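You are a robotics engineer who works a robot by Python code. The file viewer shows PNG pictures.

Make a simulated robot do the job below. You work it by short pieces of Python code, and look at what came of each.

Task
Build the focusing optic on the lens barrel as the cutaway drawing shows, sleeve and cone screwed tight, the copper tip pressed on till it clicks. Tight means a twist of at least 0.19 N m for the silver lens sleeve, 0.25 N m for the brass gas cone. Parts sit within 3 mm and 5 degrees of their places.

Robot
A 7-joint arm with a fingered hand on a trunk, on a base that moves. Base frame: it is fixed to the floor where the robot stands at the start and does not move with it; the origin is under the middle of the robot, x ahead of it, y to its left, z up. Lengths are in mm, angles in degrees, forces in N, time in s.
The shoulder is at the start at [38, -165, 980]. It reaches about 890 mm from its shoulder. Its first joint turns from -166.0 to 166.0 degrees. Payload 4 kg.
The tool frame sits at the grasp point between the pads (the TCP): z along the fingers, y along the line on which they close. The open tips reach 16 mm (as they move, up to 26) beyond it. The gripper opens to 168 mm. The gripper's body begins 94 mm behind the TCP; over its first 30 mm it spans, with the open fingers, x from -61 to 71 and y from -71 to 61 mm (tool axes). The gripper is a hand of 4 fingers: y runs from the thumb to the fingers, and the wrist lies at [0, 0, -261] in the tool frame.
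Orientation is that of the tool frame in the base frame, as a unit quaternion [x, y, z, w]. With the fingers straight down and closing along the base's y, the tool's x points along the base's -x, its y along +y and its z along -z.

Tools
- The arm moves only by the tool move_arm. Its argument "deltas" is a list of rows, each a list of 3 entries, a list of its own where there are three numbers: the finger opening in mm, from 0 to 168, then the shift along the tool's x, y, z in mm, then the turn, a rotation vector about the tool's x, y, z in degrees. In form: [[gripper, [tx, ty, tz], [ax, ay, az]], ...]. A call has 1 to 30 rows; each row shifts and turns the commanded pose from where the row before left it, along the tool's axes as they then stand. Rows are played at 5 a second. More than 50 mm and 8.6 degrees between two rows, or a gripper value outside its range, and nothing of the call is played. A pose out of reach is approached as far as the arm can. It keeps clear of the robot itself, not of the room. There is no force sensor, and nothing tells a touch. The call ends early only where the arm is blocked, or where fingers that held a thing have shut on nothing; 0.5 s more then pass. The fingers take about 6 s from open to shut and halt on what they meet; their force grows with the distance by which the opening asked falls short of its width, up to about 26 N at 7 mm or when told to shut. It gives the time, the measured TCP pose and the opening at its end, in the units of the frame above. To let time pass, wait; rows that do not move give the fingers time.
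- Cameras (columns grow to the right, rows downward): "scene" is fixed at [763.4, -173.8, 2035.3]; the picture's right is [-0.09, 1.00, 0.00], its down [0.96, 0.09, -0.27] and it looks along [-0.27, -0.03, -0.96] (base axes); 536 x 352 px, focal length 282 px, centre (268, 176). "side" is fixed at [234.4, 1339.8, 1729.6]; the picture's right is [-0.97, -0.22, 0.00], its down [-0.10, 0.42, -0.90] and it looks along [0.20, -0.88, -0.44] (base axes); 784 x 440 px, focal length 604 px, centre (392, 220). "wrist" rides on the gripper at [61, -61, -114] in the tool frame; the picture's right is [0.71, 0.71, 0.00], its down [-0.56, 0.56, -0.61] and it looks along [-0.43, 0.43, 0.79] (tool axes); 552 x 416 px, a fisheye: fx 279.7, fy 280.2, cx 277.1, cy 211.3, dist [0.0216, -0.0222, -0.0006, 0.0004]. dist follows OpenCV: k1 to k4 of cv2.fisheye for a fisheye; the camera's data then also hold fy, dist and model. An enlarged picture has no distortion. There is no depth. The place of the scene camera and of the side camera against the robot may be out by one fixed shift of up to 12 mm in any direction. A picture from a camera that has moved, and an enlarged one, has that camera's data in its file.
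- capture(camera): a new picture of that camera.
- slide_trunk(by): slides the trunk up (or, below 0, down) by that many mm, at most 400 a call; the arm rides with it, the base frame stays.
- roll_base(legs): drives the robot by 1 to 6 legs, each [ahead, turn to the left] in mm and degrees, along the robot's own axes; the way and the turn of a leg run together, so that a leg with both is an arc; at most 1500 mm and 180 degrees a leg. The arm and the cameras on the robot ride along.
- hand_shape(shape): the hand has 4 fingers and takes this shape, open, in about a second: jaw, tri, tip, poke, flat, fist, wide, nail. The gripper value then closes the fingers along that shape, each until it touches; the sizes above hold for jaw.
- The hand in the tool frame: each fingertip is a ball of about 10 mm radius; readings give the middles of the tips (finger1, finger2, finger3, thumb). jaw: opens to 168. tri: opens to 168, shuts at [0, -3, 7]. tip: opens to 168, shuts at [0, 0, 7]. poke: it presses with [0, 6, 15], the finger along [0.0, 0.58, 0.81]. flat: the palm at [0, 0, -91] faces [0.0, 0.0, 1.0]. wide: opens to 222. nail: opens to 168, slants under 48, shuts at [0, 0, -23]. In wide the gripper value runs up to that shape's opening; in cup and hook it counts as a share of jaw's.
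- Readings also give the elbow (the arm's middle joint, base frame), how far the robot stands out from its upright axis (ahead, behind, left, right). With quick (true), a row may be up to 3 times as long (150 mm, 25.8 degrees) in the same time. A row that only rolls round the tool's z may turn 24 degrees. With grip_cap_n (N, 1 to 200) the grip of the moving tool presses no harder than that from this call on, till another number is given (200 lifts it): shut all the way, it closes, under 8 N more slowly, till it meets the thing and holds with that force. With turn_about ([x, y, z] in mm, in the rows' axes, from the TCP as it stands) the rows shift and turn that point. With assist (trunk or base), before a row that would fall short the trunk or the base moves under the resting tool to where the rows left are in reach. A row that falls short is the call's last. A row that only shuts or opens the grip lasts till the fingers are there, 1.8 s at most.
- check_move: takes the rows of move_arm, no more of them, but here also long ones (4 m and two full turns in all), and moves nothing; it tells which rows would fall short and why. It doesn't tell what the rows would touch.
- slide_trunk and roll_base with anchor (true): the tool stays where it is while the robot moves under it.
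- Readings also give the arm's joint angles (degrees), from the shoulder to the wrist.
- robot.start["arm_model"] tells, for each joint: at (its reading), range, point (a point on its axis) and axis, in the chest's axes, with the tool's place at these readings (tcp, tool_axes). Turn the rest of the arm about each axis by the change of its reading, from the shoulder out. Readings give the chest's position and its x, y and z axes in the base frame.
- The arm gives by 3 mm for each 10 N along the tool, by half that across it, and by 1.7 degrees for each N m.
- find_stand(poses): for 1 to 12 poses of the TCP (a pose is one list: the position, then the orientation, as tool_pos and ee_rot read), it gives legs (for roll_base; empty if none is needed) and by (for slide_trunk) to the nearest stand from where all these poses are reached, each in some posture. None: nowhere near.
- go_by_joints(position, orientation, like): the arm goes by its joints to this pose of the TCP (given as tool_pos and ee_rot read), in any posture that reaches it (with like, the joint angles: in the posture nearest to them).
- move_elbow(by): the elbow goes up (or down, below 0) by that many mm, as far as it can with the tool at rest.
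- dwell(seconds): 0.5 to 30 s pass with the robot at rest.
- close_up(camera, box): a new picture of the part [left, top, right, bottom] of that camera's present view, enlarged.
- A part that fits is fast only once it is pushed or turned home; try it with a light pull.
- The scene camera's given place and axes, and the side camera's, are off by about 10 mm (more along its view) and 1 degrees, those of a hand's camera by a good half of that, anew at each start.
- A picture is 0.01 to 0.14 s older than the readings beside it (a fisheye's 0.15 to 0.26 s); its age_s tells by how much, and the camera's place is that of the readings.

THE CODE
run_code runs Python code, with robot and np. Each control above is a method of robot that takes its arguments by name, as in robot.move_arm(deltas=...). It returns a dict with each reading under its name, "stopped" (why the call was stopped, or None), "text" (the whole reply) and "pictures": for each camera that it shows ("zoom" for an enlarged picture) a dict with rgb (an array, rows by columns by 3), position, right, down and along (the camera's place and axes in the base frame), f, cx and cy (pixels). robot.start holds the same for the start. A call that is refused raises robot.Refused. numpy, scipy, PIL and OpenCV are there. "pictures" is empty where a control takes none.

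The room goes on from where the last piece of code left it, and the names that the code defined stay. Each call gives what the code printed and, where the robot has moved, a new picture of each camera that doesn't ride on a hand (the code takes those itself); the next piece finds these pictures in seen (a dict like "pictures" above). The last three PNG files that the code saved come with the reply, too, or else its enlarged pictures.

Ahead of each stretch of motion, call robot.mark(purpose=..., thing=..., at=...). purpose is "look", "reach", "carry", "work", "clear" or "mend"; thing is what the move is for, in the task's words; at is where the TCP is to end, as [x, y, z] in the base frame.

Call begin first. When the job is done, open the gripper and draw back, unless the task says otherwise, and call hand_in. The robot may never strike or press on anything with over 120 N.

Request:
begin()

```text
The code runs in /workdir/runs/start0.
clock: 0.0
tool_pos: [224.7, -354.5, 1132.8]
ee_rot: [0.0, 1.0, 0.0, 0.0]
gripper_width: 168.0
shape: jaw
fingertips: [[92.8, 0.1, 6.7], [-0.4, 93.1, 7.7], [-93.0, 0.1, 7.1], [-0.5, -93.3, 6.7]]
joint angles: [97.5, -52.0, -10.8, 93.9, -0.1, 96.9, -135.4]
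elbow: [27.9, -153.5, 1326.1]
trunk travel left (down, up): [-544.0, 46.0]
robot x, y, heading: [-0.5, -2.4, -0.1]
stands out: [330.0, 255.0, 267.0, 459.0]
chest position: [-0.1, -0.1, 1059.8]
chest axes: [[1.0, 0.0, 0.0], [0.0, 1.0, 0.0001], [0.0, -0.0001, 1.0]]
at 0 s; pictures: scene, side
```

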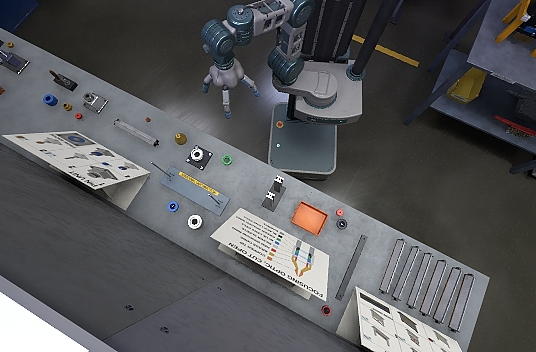

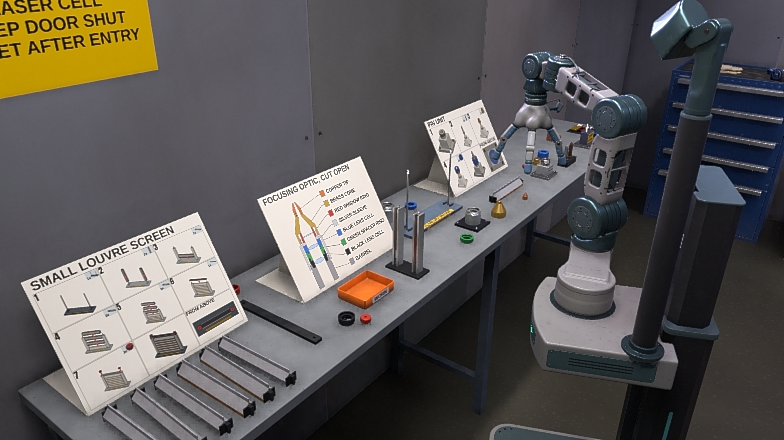

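```python
from PIL import Image
def save(p,name,scale=1):
    im=Image.fromarray(p['rgb'])
    if scale!=1: im=im.resize((int(im.width*scale),int(im.height*scale)),Image.LANCZOS)
    im.save(name)
print(robot.start.keys())
print(robot.start['arm_model'])
r=robot.close_up(camera='side',box=[255,150,405,305]); print(r['text']); print(r['pictures']['zoom']['rgb'].shape)
save(r['pictures']['zoom'],'a.png')
r=robot.close_up(camera='scene',box=[205,200,335,310]); save(r['pictures']['zoom'],'b.png')
r=robot.close_up(camera='scene',box=[135,110,255,240]); save(r['pictures']['zoom'],'c.png')
```

```text
dict_keys(['stopped', 'text', 'clock', 'tool_pos', 'ee_rot', 'gripper_width', 'shape', 'fingertips', 'joint angles', 'elbow', 'trunk travel left (down, up)', 'robot x, y, heading', 'stands out', 'chest position', 'chest axes', 'pictures', 'arm_model'])
{'at': [97.49, -52.03, -10.83, 93.91, -0.1, 96.91, -135.37], 'range': [[-164.0, 164.0], [-135.0, 135.0], [-84.0, 118.0], [2.0, 147.0], [-84.0, 84.0], [-115.0, 115.0], [-172.0, 172.0]], 'point': [[60.0, 0.1, -159.7], [38.4, -164.5, -79.7], [38.4, -164.5, 0.1], [28.6, -154.5, 264.4], [172.8, -301.1, 325.6], [225.1, -354.0, 334.6], [225.1, -354.0, 264.6]], 'axis': [[0.0, -0.0001, -1.0], [0.0, -0.0001, -1.0], [0.7128, 0.7014, -0.0001], [0.7128, 0.7014, -0.0001], [0.0845, -0.086, -0.9927], [0.7116, 0.7026, -0.0003], [-0.0001, -0.0003, -1.0]], 'slides': [False, False, False, False, False, False, False], 'tcp': [225.1, -354.1, 73.9], 'tool_axes': [[-1.0, 0.0, 0.0001], [0.0, 1.0, -0.0003], [-0.0001, -0.0003, -1.0]]}
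2.84 times; it has an f, cx and cy of its own
(440, 784, 3)
at 0 s; pictures: a.png, b.png, c.png
```

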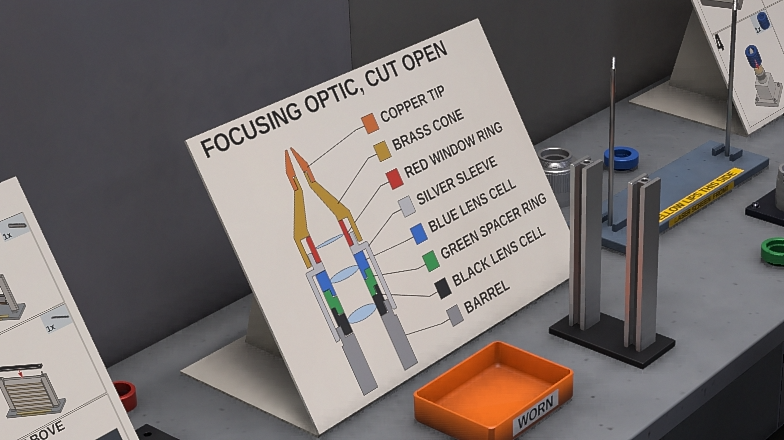

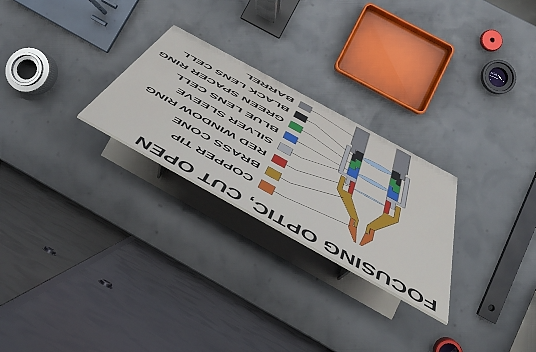

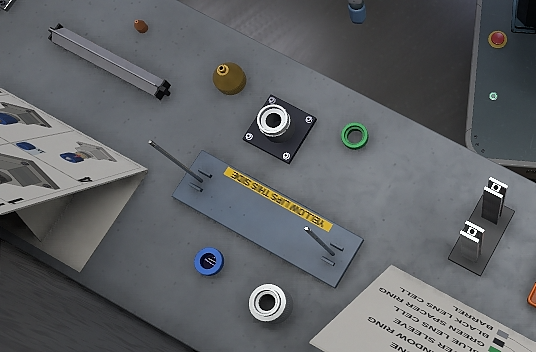

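```python
def zoom(cam,box,name,scale=1.5):
    r=robot.close_up(camera=cam,box=box); p=r['pictures']['zoom']; save(p,name,scale); return p
Z={}
Z['d']=zoom('side',[280,195,350,295],'a.png',2)
Z['d2']=zoom('scene',[275,230,330,285],'b.png',2)
Z['s1']=zoom('side',[440,180,540,250],'c.png',2)
```

```text
at 0 s; pictures: a.png, b.png, c.png
```

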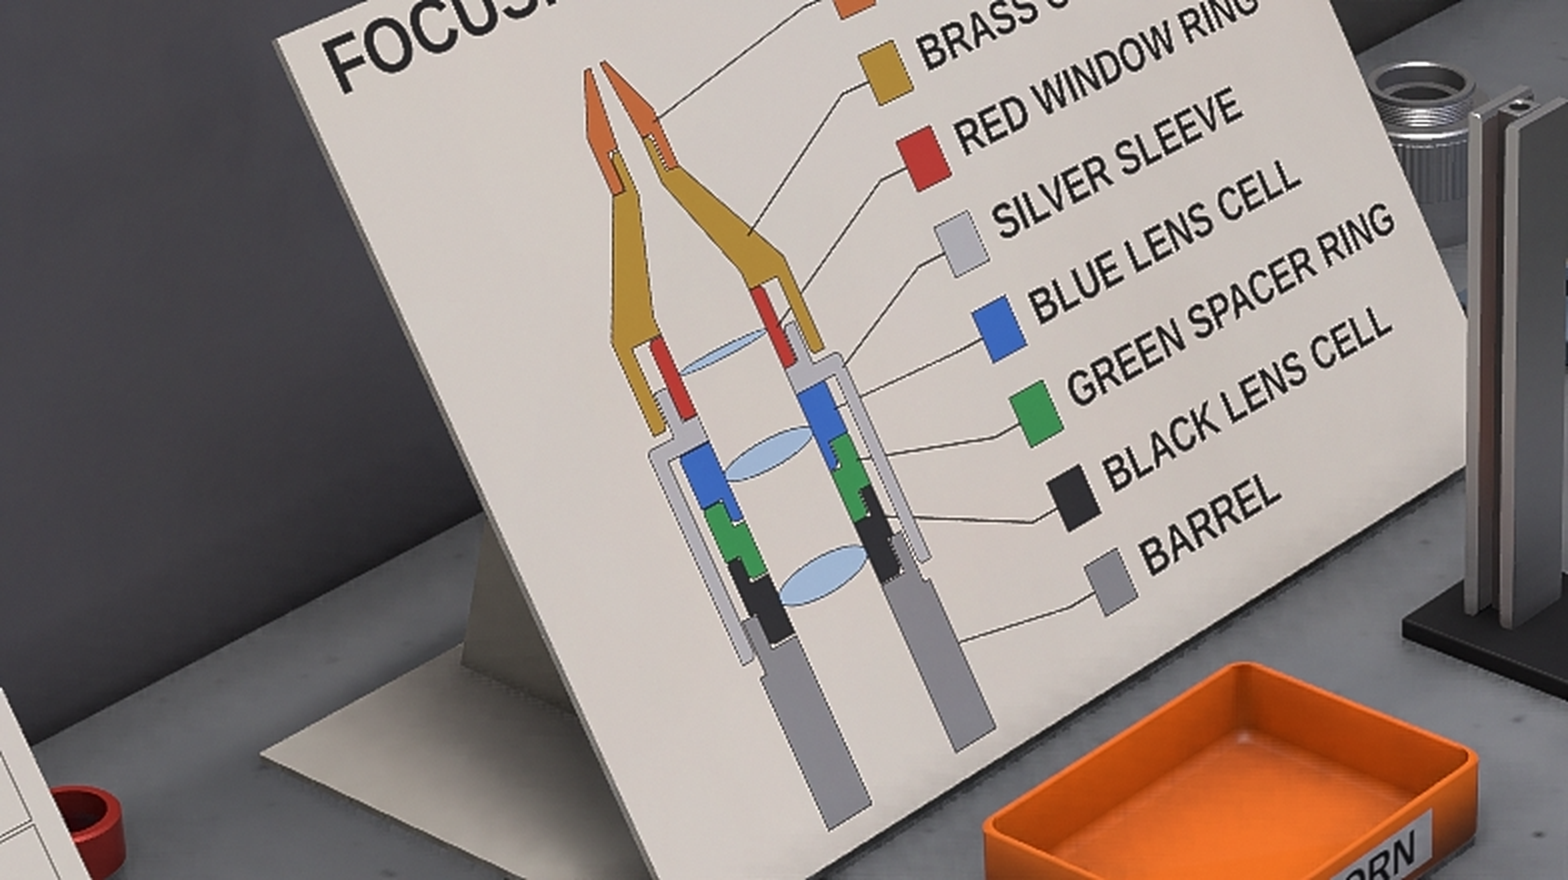

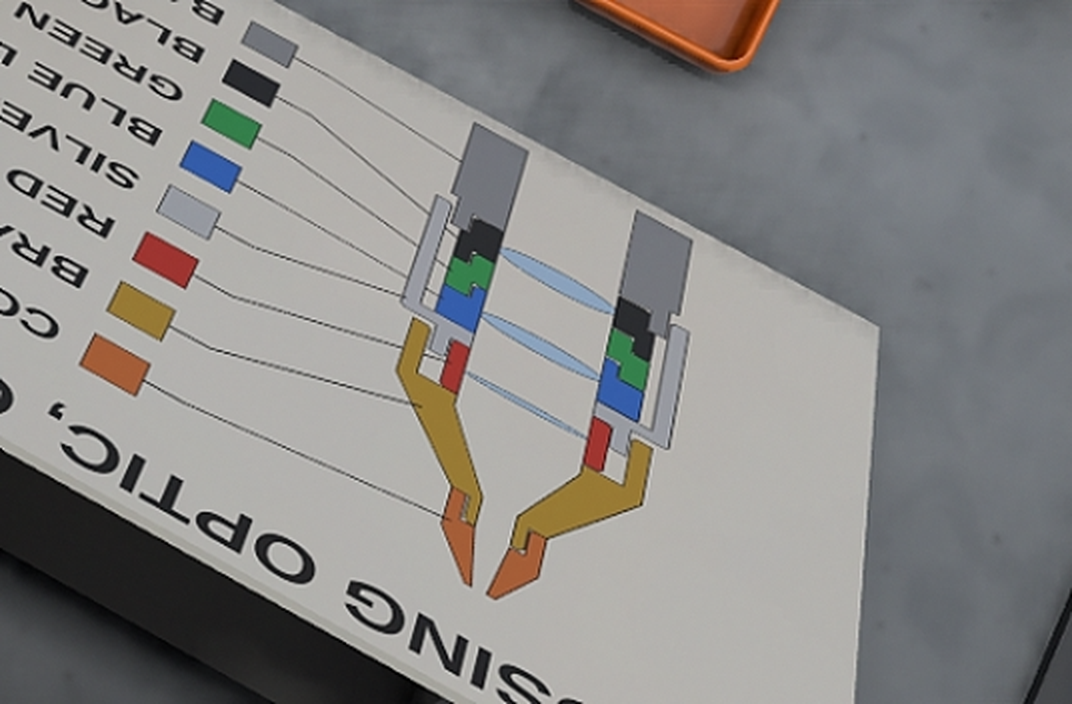

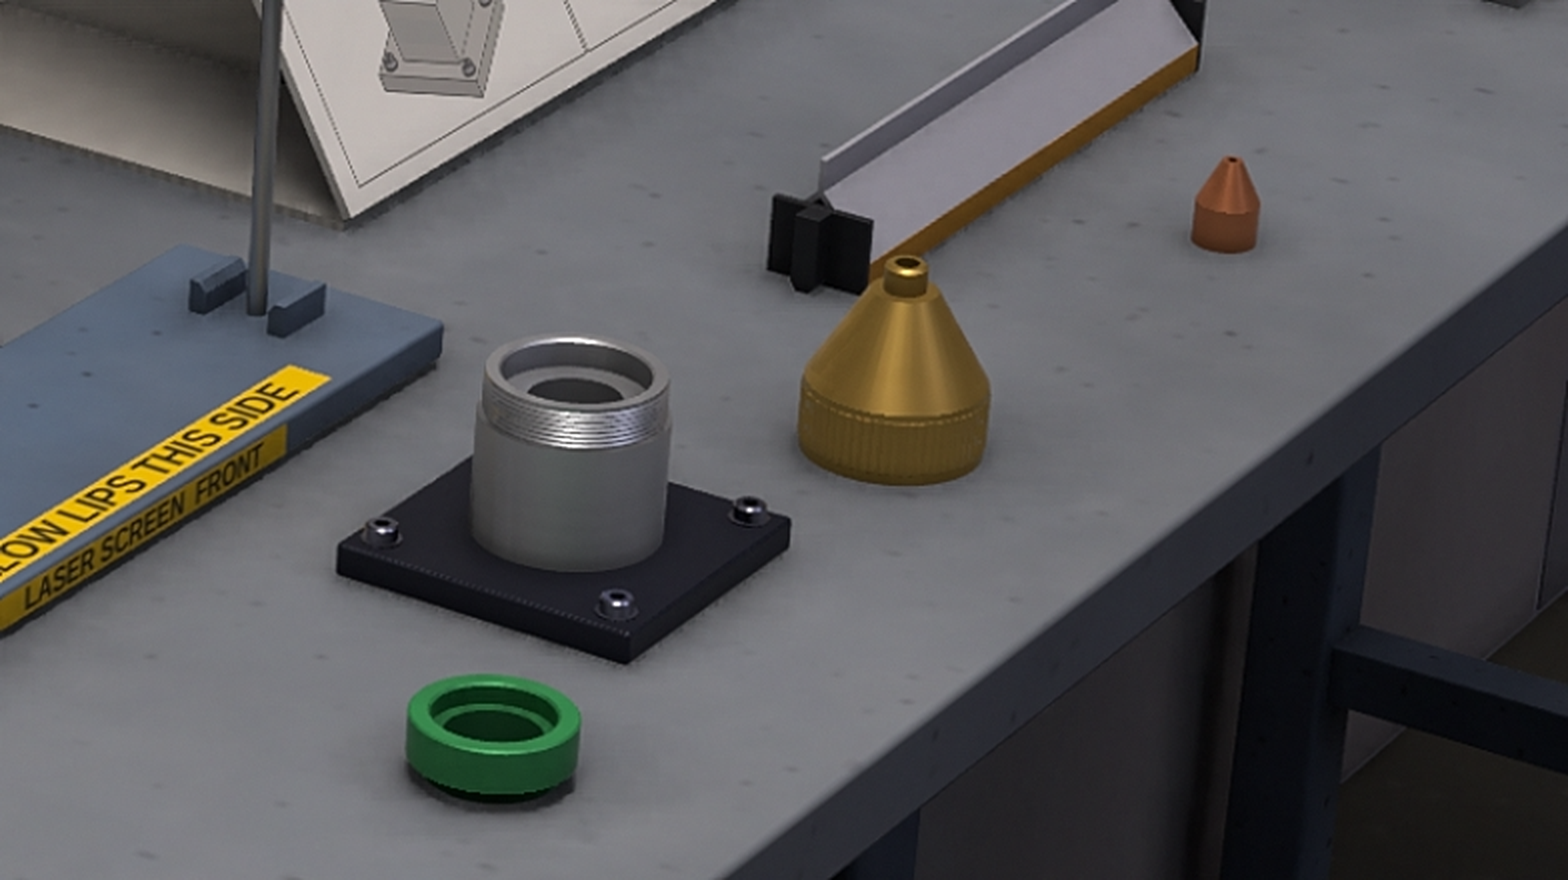

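```python
Z['s2']=zoom('side',[325,290,395,340],'a.png',2)
Z['s3']=zoom('side',[210,265,280,315],'b.png',2)
Z['t3']=zoom('scene',[300,290,356,330],'c.png',2)
```

```text
at 0 s; pictures: a.png, b.png, c.png
```

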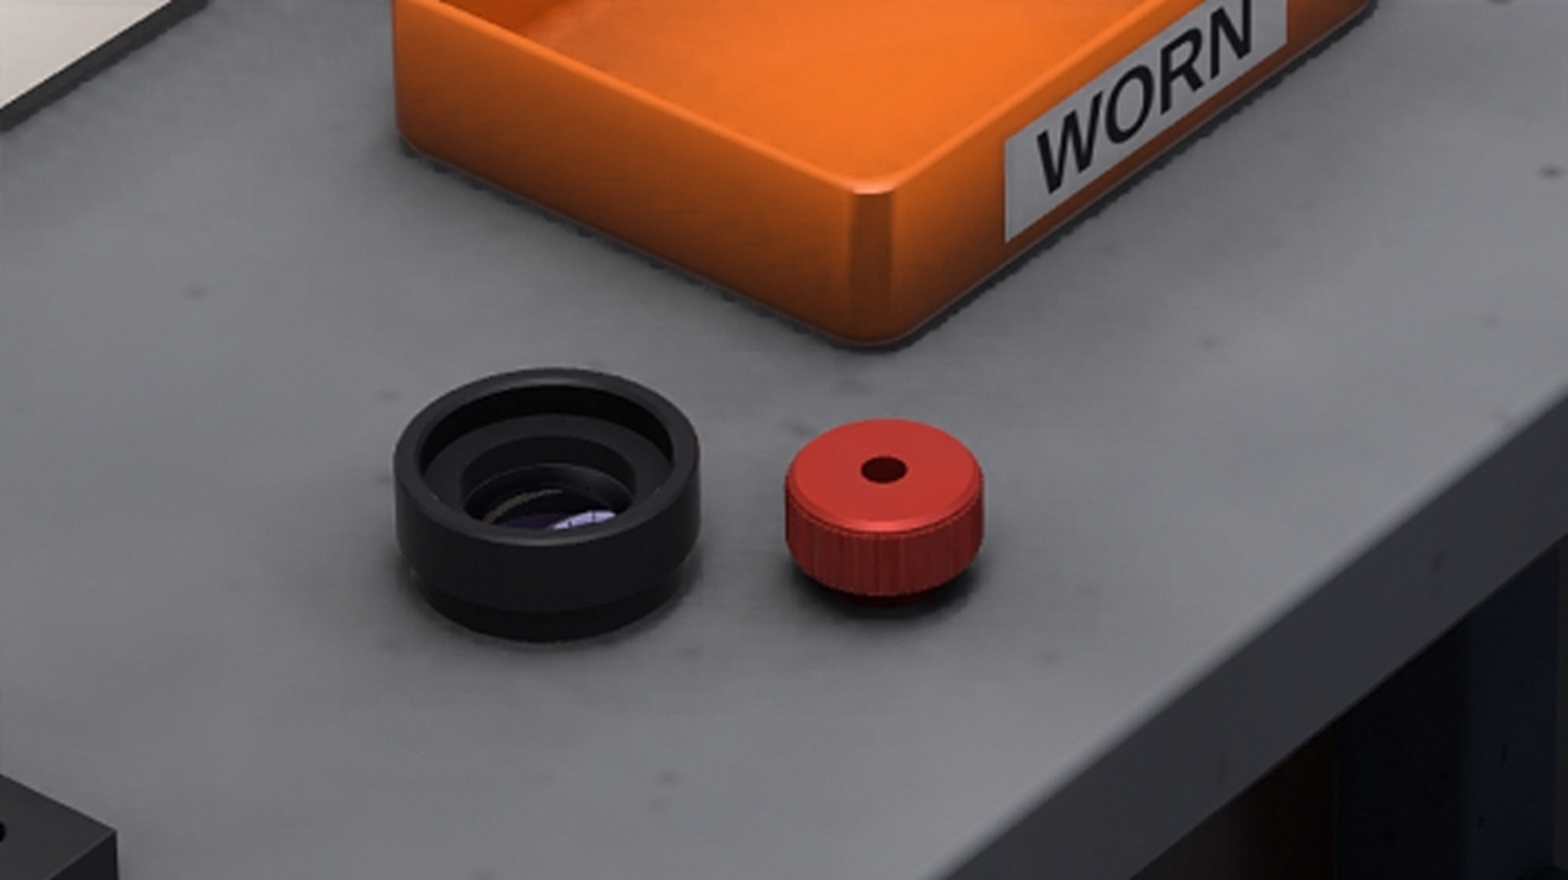

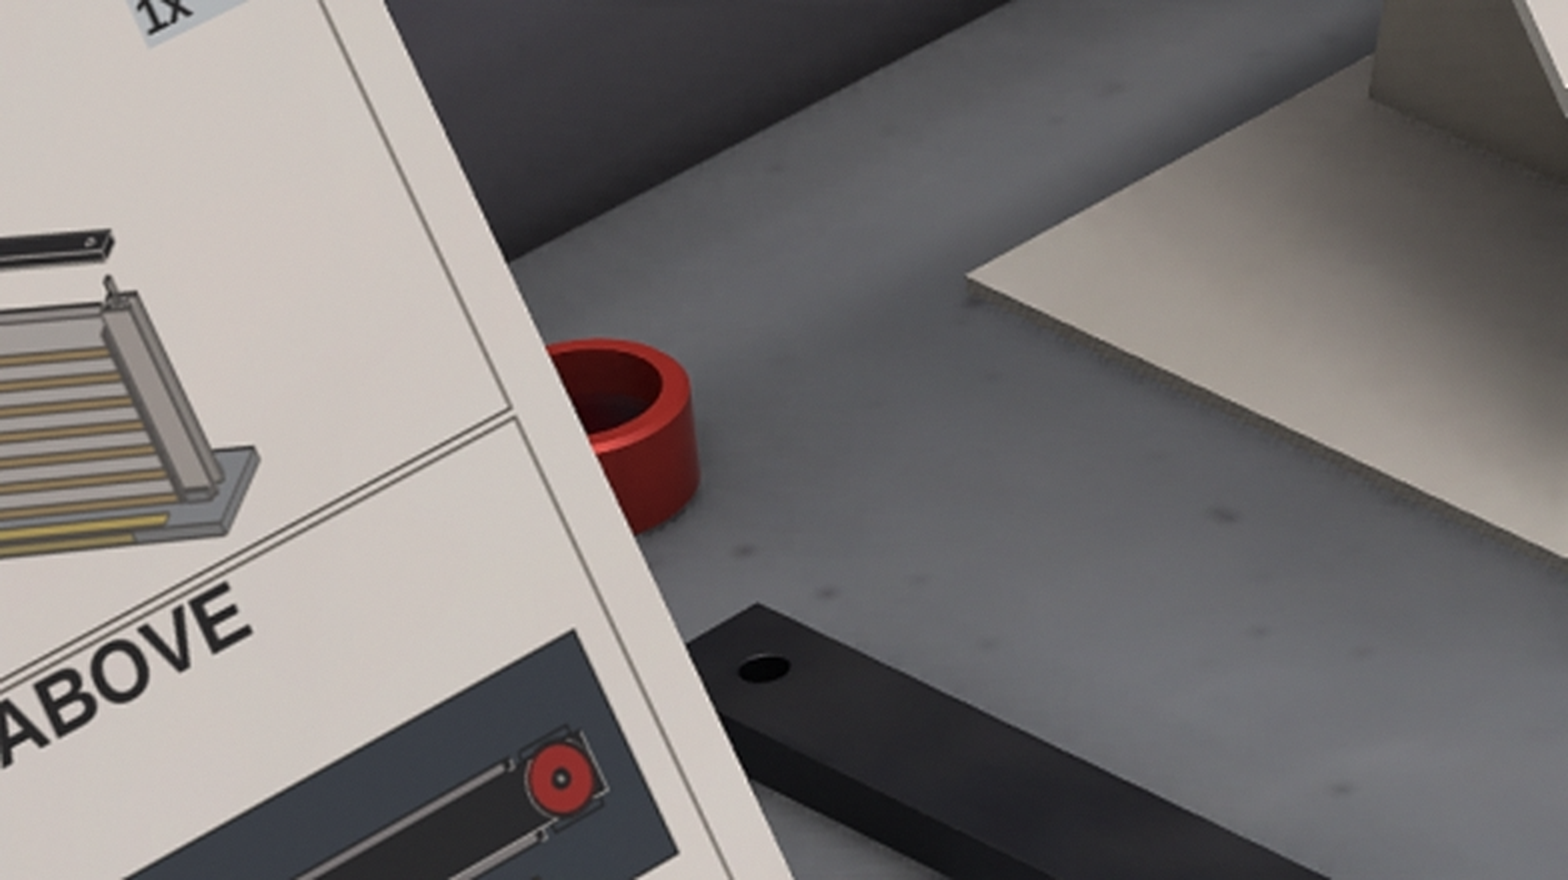

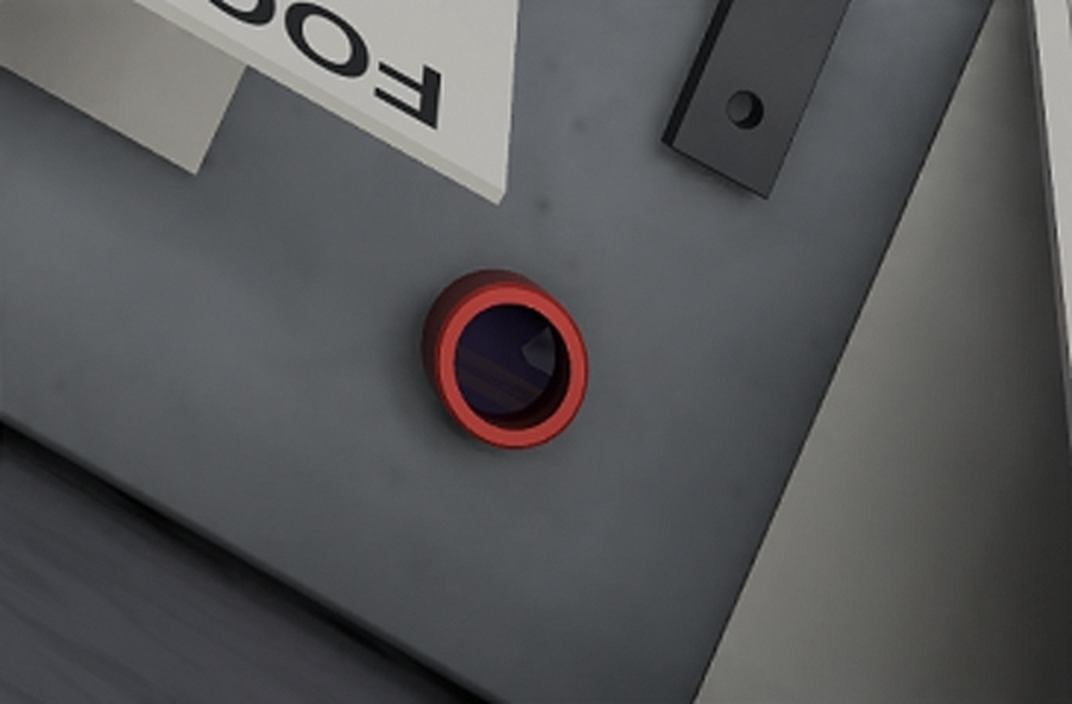

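```python
Z['t2']=zoom('scene',[315,200,369,236],'a.png',2)
Z['t4']=zoom('scene',[157,195,211,231],'b.png',2)
Z['t1']=zoom('scene',[170,128,240,174],'c.png',2)
```

```text
at 0 s; pictures: a.png, b.png, c.png
```

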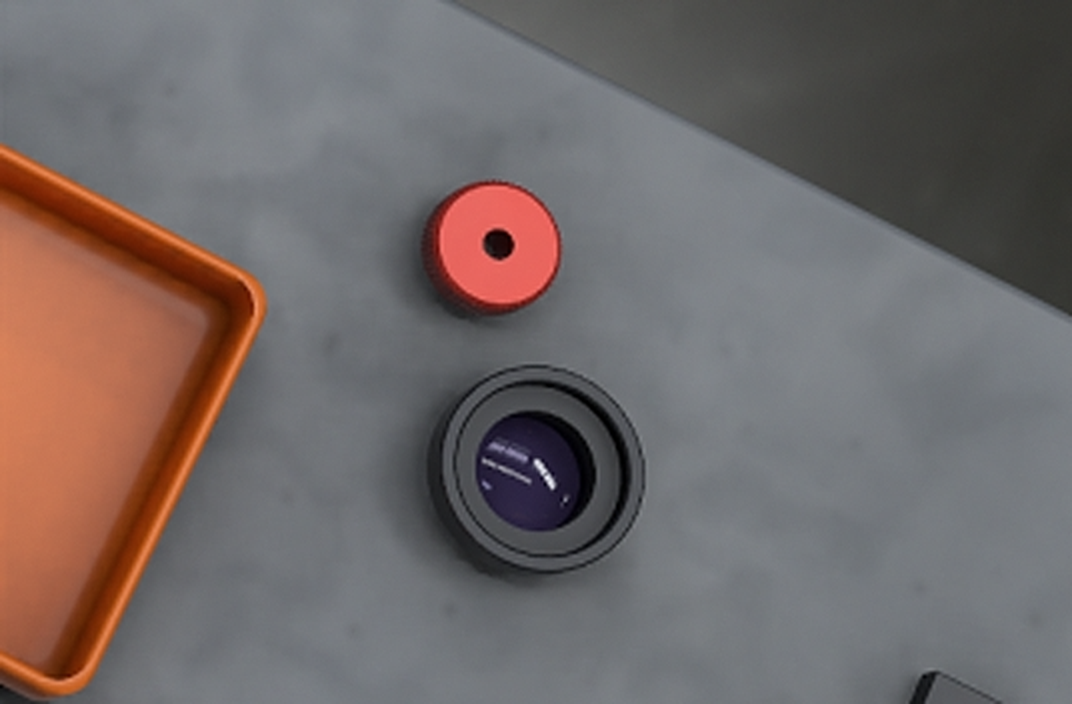

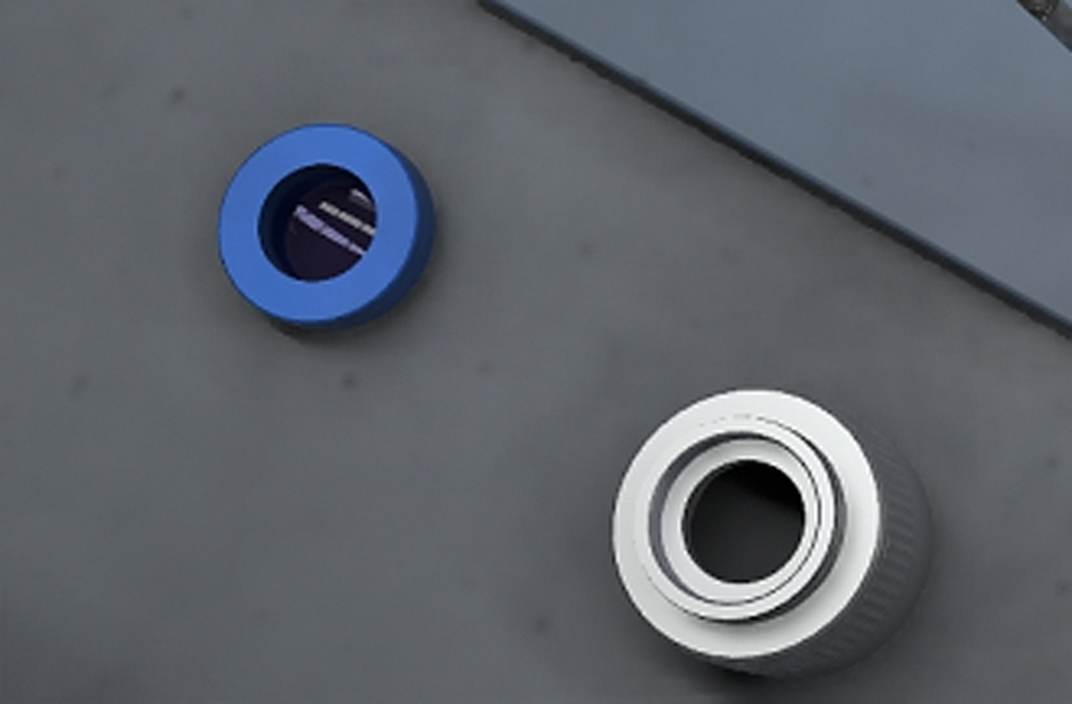

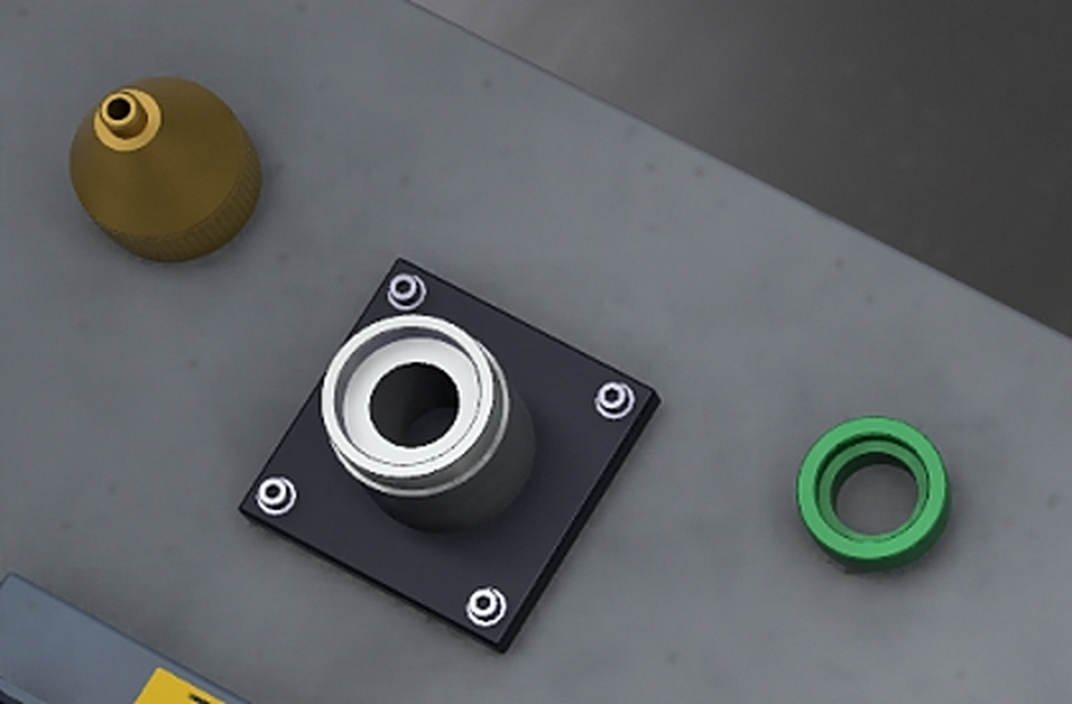

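```python
Z['t5']=zoom('scene',[0,30,135,130],'a.png',2)
Z['s4']=zoom('side',[365,165,455,235],'b.png',2)
r=robot.capture(camera='wrist'); W0=r['pictures']['wrist']; save(W0,'c.png',2)
print({k:v for k,v in W0.items() if k!='rgb'})
for c in ['scene','side']:
    print({k:v for k,v in robot.start['pictures'][c].items() if k!='rgb'})
print({k:v for k,v in Z['t1'].items() if k!='rgb'})
```

```text
{'position': array([ 163.8, -413.8, 1246.5]), 'right': array([-7.071e-01,  7.071e-01, -6.000e-04]), 'down': array([0.5583, 0.5587, 0.6133]), 'along': array([ 0.434 ,  0.4333, -0.7899]), 'f': 279.7, 'cx': 277.1, 'cy': 211.3, 'fy': 280.2, 'dist': array([ 0.0216, -0.0222, -0.0006,  0.0004]), 'model': 'fisheye', 'age_s': 0.234}
{'position': array([ 763.4, -173.8, 2035.3]), 'right': array([-0.094 ,  0.9956,  0.    ]), 'down': array([ 0.9581,  0.0905, -0.2718]), 'along': array([-0.2706, -0.0256, -0.9624]), 'f': 282.4, 'cx': 268.0, 'cy': 176.0, 'age_s': 0.085}
{'position': array([ 234.4, 1339.8, 1729.6]), 'right': array([-0.9747, -0.2236,  0.    ]), 'down': array([-0.0975,  0.4249, -0.9   ]), 'along': array([ 0.2012, -0.8772, -0.4359]), 'f': 604.4, 'cx': 392.0, 'cy': 220.0, 'age_s': 0.08}
{'position': array([ 763.4, -173.8, 2035.3]), 'right': array([-0.094 ,  0.9956,  0.    ]), 'down': array([ 0.9581,  0.0905, -0.2718]), 'along': array([-0.2706, -0.0256, -0.9624]), 'f': 2161.2, 'cx': 750.1, 'cy': 367.3, 'age_s': 0.085}
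at 0 s; pictures: a.png, b.png, c.png
```

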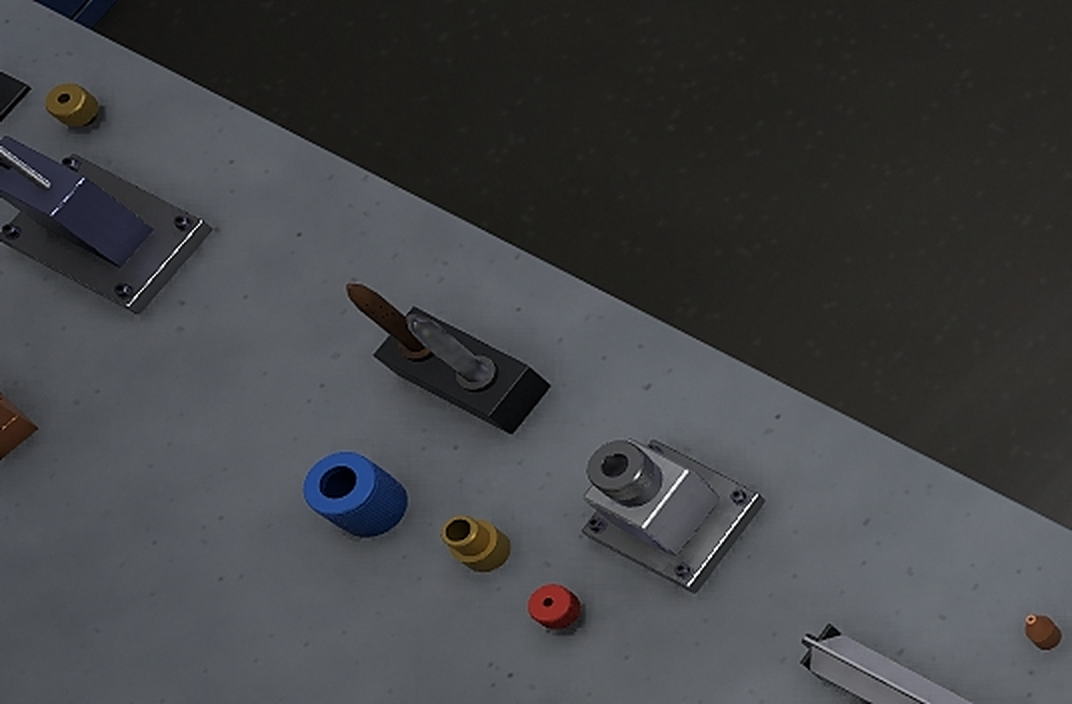

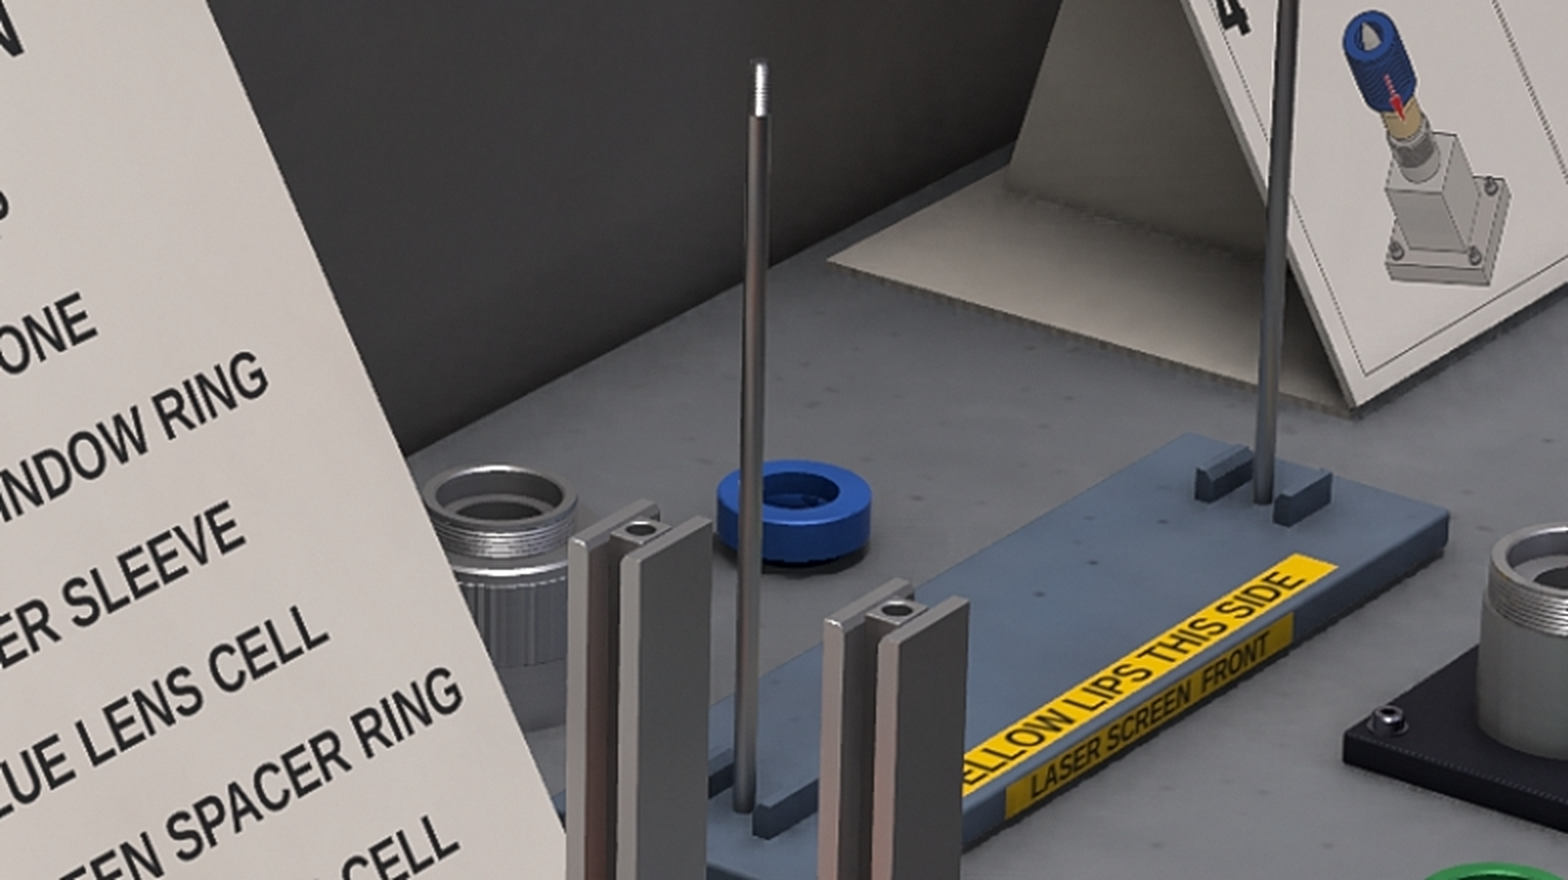

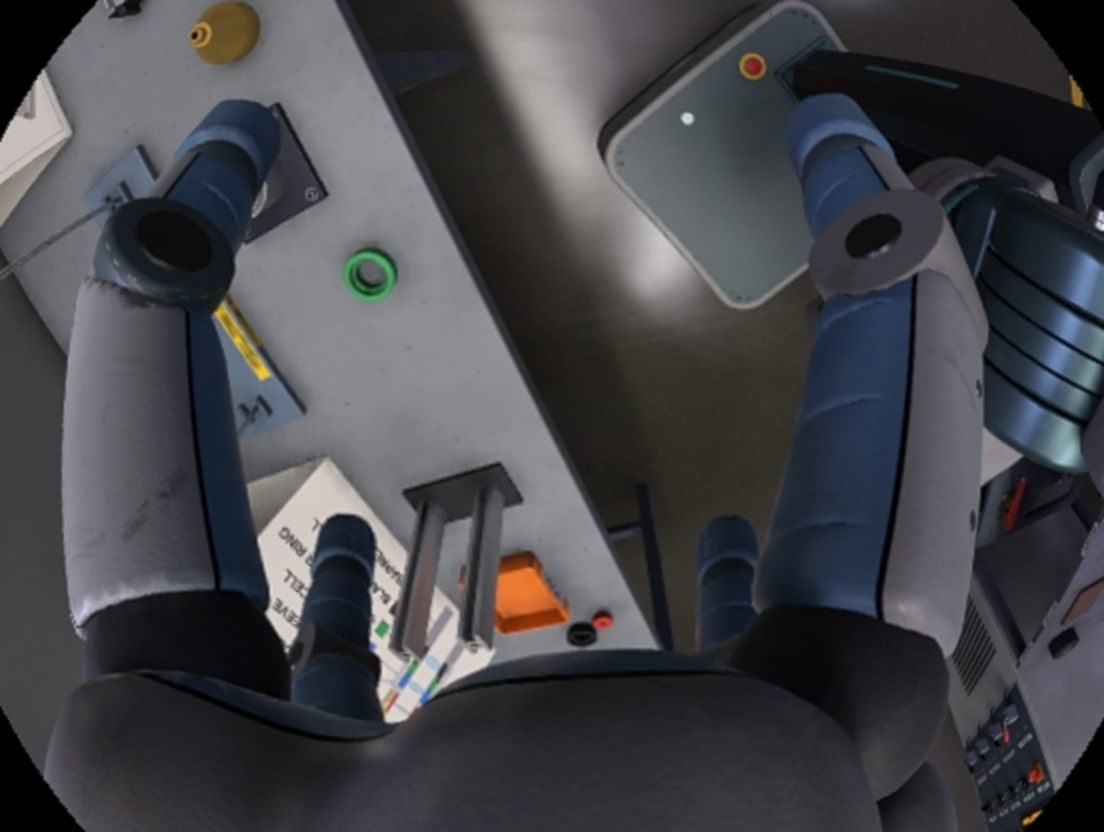

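```python
import cv2
from scipy.spatial.transform import Rotation as Rot
from scipy.optimize import least_squares
np.set_printoptions(precision=2,suppress=True,linewidth=150)
def camR(p): return np.array([p['right'],p['down'],p['along']]).T
def ray(p,u,v):
    if p.get('model')=='fisheye':
        K=np.array([[p['f'],0,p['cx']],[0,p['fy'],p['cy']],[0,0,1]])
        x,y=(u-p['cx'])/p['f'],(v-p['cy'])/p['fy']
        td=np.hypot(x,y); th=td; k=p['dist']
        for _ in range(20):
            th=td/(1+k[0]*th**2+k[1]*th**4+k[2]*th**6+k[3]*th**8)
        d=np.array([x/td*np.sin(th),y/td*np.sin(th),np.cos(th)])
    else:
        d=np.array([(u-p['cx'])/p['f'],(v-p['cy'])/p.get('fy',p['f']),1])
    d=camR(p)@d
    return np.array(p['position'],float),d/np.linalg.norm(d)
def proj(p,X):
    X=np.atleast_2d(X); c=(X-p['position'])@camR(p)
    if p.get('model')=='fisheye':
        r=np.hypot(c[:,0],c[:,1]); th=np.arctan2(r,c[:,2]); k=p['dist']
        td=th*(1+k[0]*th**2+k[1]*th**4+k[2]*th**6+k[3]*th**8)
        return np.c_[p['f']*td*c[:,0]/r+p['cx'],p['fy']*td*c[:,1]/r+p['cy']]
    return np.c_[p['f']*c[:,0]/c[:,2]+p['cx'],p.get('fy',p['f'])*c[:,1]/c[:,2]+p['cy']]
def tri(*rays):
    A=np.zeros((3,3));b=np.zeros(3)
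    for o,d in rays:
        M=np.eye(3)-np.outer(d,d);A+=M;b+=M@o
    X=np.linalg.solve(A,b)
    return X,[float(np.linalg.norm(np.cross(X-o,d)).round(1)) for o,d in rays]
def atz(p,u,v,z):
    o,d=ray(p,u,v); return o+d*(z-o[2])/d[2]
F={'barrel':('s1',576,372,'t1',409,396),'green':('s1',493,713,'t1',872,487),'cone':('s1',907,263,'t1',119,108),
'b1':('s1',618,597,'t1',612,396),'b2':('s1',381,524,'t1',485,603),'b3':('s1',749,503,'t1',403,287),
'black':('s2',547,455,'t2',543,468),'knob':('s2',884,469,'t2',498,243),'blue':('s4',794,490,'t4',318,223),'sleeve':('s4',499,495,'t4',734,518),
'red':('s3',600,393,'t3',513,367),'barhole':('s3',764,668,'t3',745,109),'tip':('s1',1232,159,'t5',1031,620),'platecorner':('s1',628,662,'t1',663,403)}
P0={}
for k,(a,u,v,b,u2,v2) in F.items():
    X,e=tri(ray(Z[a],u/2,v/2),ray(Z[b],u2/2,v2/2)); P0[k]=X; print(k,X,e,proj(W0,X)[0]*2)
```

```text
barrel [ 374.   -520.89  877.54] [6.5, 6.5] [241.84 186.99]
green [ 377.83 -392.82  839.55] [8.1, 8.1] [383.53 274.09]
cone [ 292.99 -619.98  874.77] [6.4, 6.4] [205.93  23.45]
b1 [ 354.8 -473.8  835.6] [7.2, 7.2] [323.38 189.21]
b2 [ 421.38 -500.82  836.55] [6.8, 6.8] [256.8  231.38]
b3 [ 326.22 -540.92  834.72] [7.2, 7.2] [280.35 110.16]
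black [618.29 126.65 847.79] [11.8, 11.8] [597.58 644.17]
knob [570.99 116.16 846.08] [12.0, 12.0] [618.43 627.97]
blue [ 604.51 -595.06  840.97] [4.8, 4.8] [113.18 318.13]
sleeve [ 663.43 -482.86  882.79] [5.3, 5.3] [158.98 439.64]
red [953.38  73.55 850.15] [9.0, 9.0] [429.42 697.84]
barhole [899.46 125.81 841.77] [11.5, 11.5] [472.89 695.7 ]
tip [ 207.51 -793.67  841.44] [5.5, 5.5] [ 166.04 -144.24]
platecorner [ 350.6  -461.81  822.59] [6.8, 6.8] [343.41 190.11]
at 0 s; pictures: none, as the robot has not moved
```

```python
S0=robot.start
def wzoom(box,name=None,scale=2):
    r=robot.close_up(camera='wrist',box=box); p=r['pictures']['zoom']
    if name: save(p,name,scale)
    return p,r
Z['w1'],r=wzoom([80,0,220,105],'a.png'); print(r.keys(), r['text']); print({k:v for k,v in Z['w1'].items() if k!='rgb'})
Z['w2'],r=wzoom([110,110,250,215],'b.png'); print({k:v for k,v in Z['w2'].items() if k!='rgb'})
Z['w3'],r=wzoom([190,225,330,330],'c.png'); print({k:v for k,v in Z['w3'].items() if k!='rgb'})
```

```text
dict_keys(['stopped', 'text', '2.12 times; it has an f, cx and cy of its own', 'pictures']) 2.12 times; it has an f, cx and cy of its own
{'position': array([ 163.8, -413.8, 1246.5]), 'right': array([-0.71,  0.71, -0.  ]), 'down': array([0.56, 0.56, 0.61]), 'along': array([ 0.43,  0.43, -0.79]), 'f': 592.0, 'cx': 680.1, 'cy': 759.2, 'age_s': 0.234}
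{'position': array([ 163.8, -413.8, 1246.5]), 'right': array([-0.71,  0.71, -0.  ]), 'down': array([0.56, 0.56, 0.61]), 'along': array([ 0.43,  0.43, -0.79]), 'f': 896.3, 'cx': 638.7, 'cy': 462.4, 'age_s': 0.234}
{'position': array([ 163.8, -413.8, 1246.5]), 'right': array([-0.71,  0.71, -0.  ]), 'down': array([0.56, 0.56, 0.61]), 'along': array([ 0.43,  0.43, -0.79]), 'f': 1012.9, 'cx': 345.9, 'cy': 15.4, 'age_s': 0.234}
at 0 s; pictures: a.png, b.png, c.png
```

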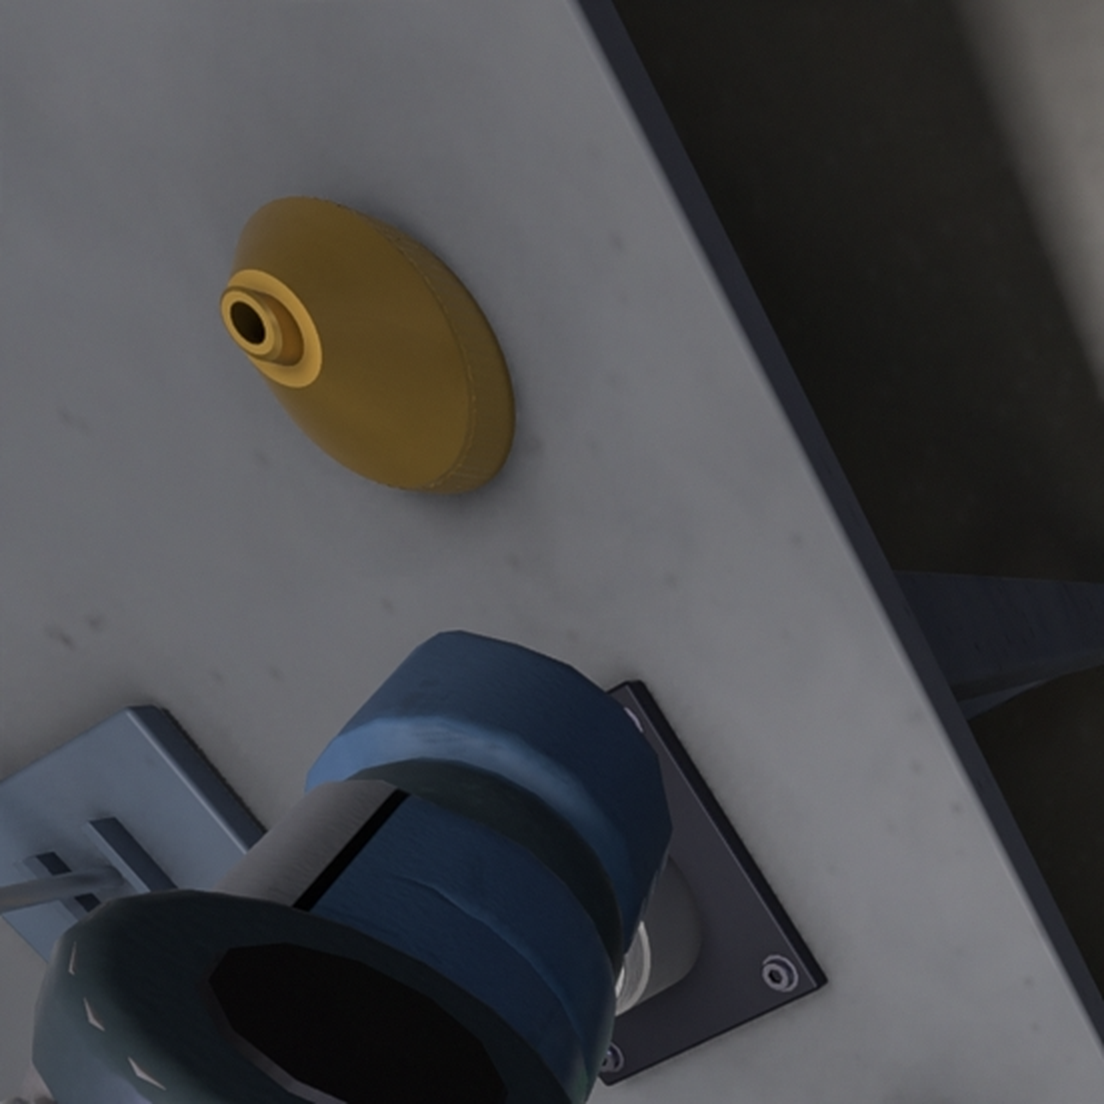

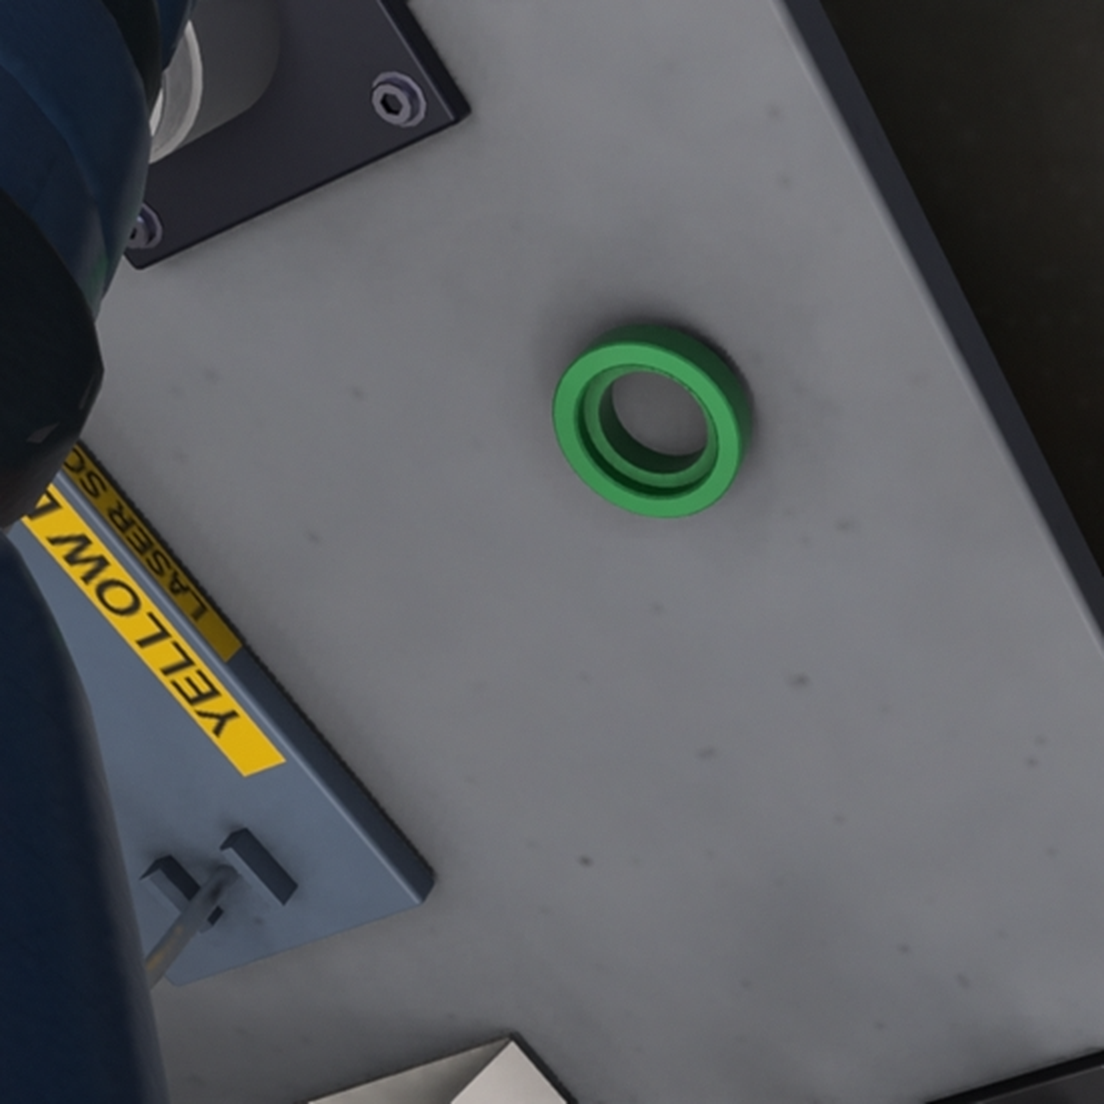

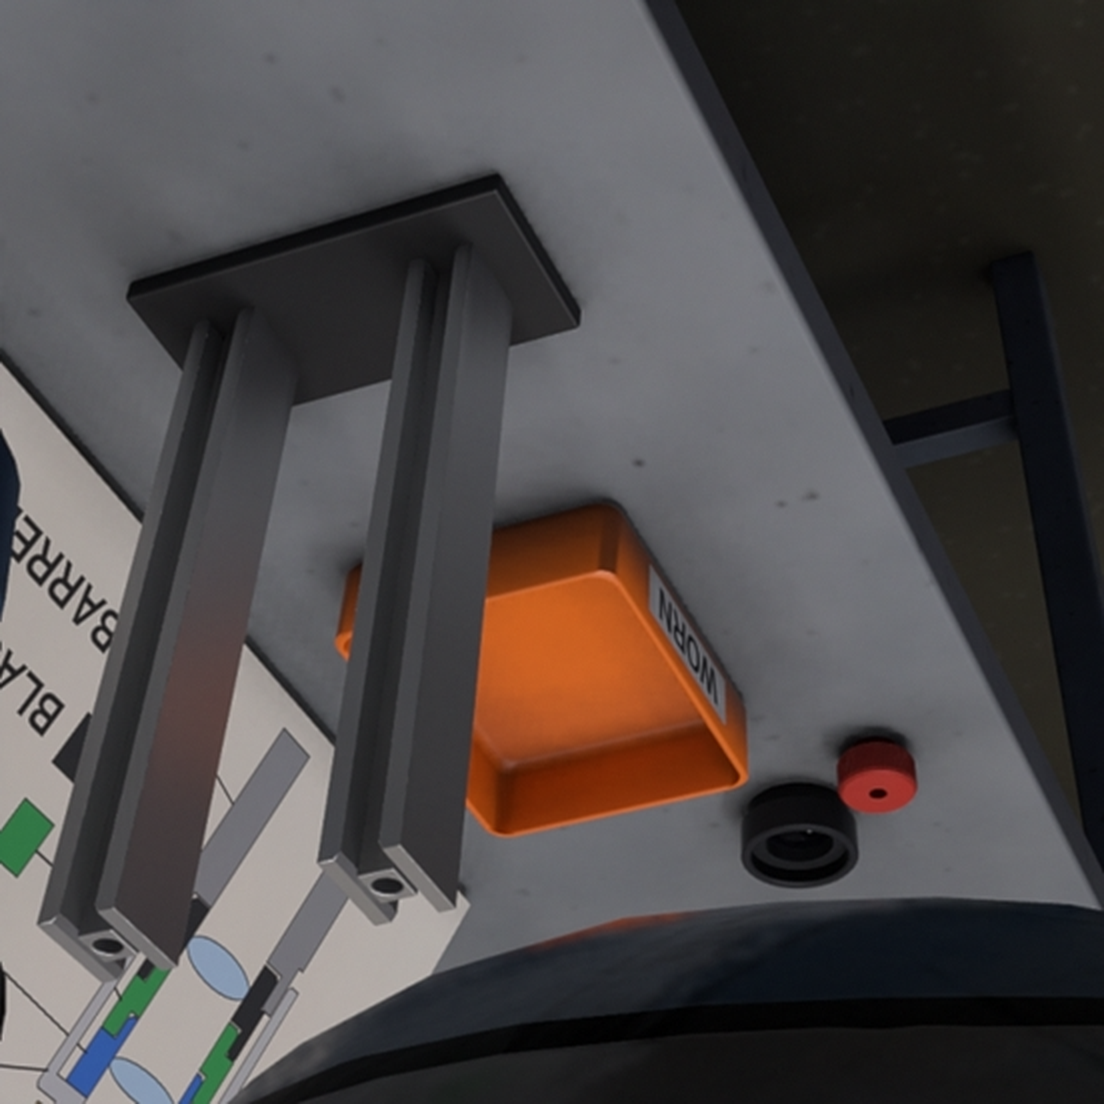

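```python
Z['t6']=zoom('scene',[200,160,289,218],'a.png',2)
Z['th']=zoom('scene',[185,62,275,122],'b.png',2)
Z['sh']=zoom('side',[470,110,590,180],'c.png',2)
```

```text
at 0 s; pictures: a.png, b.png, c.png
```

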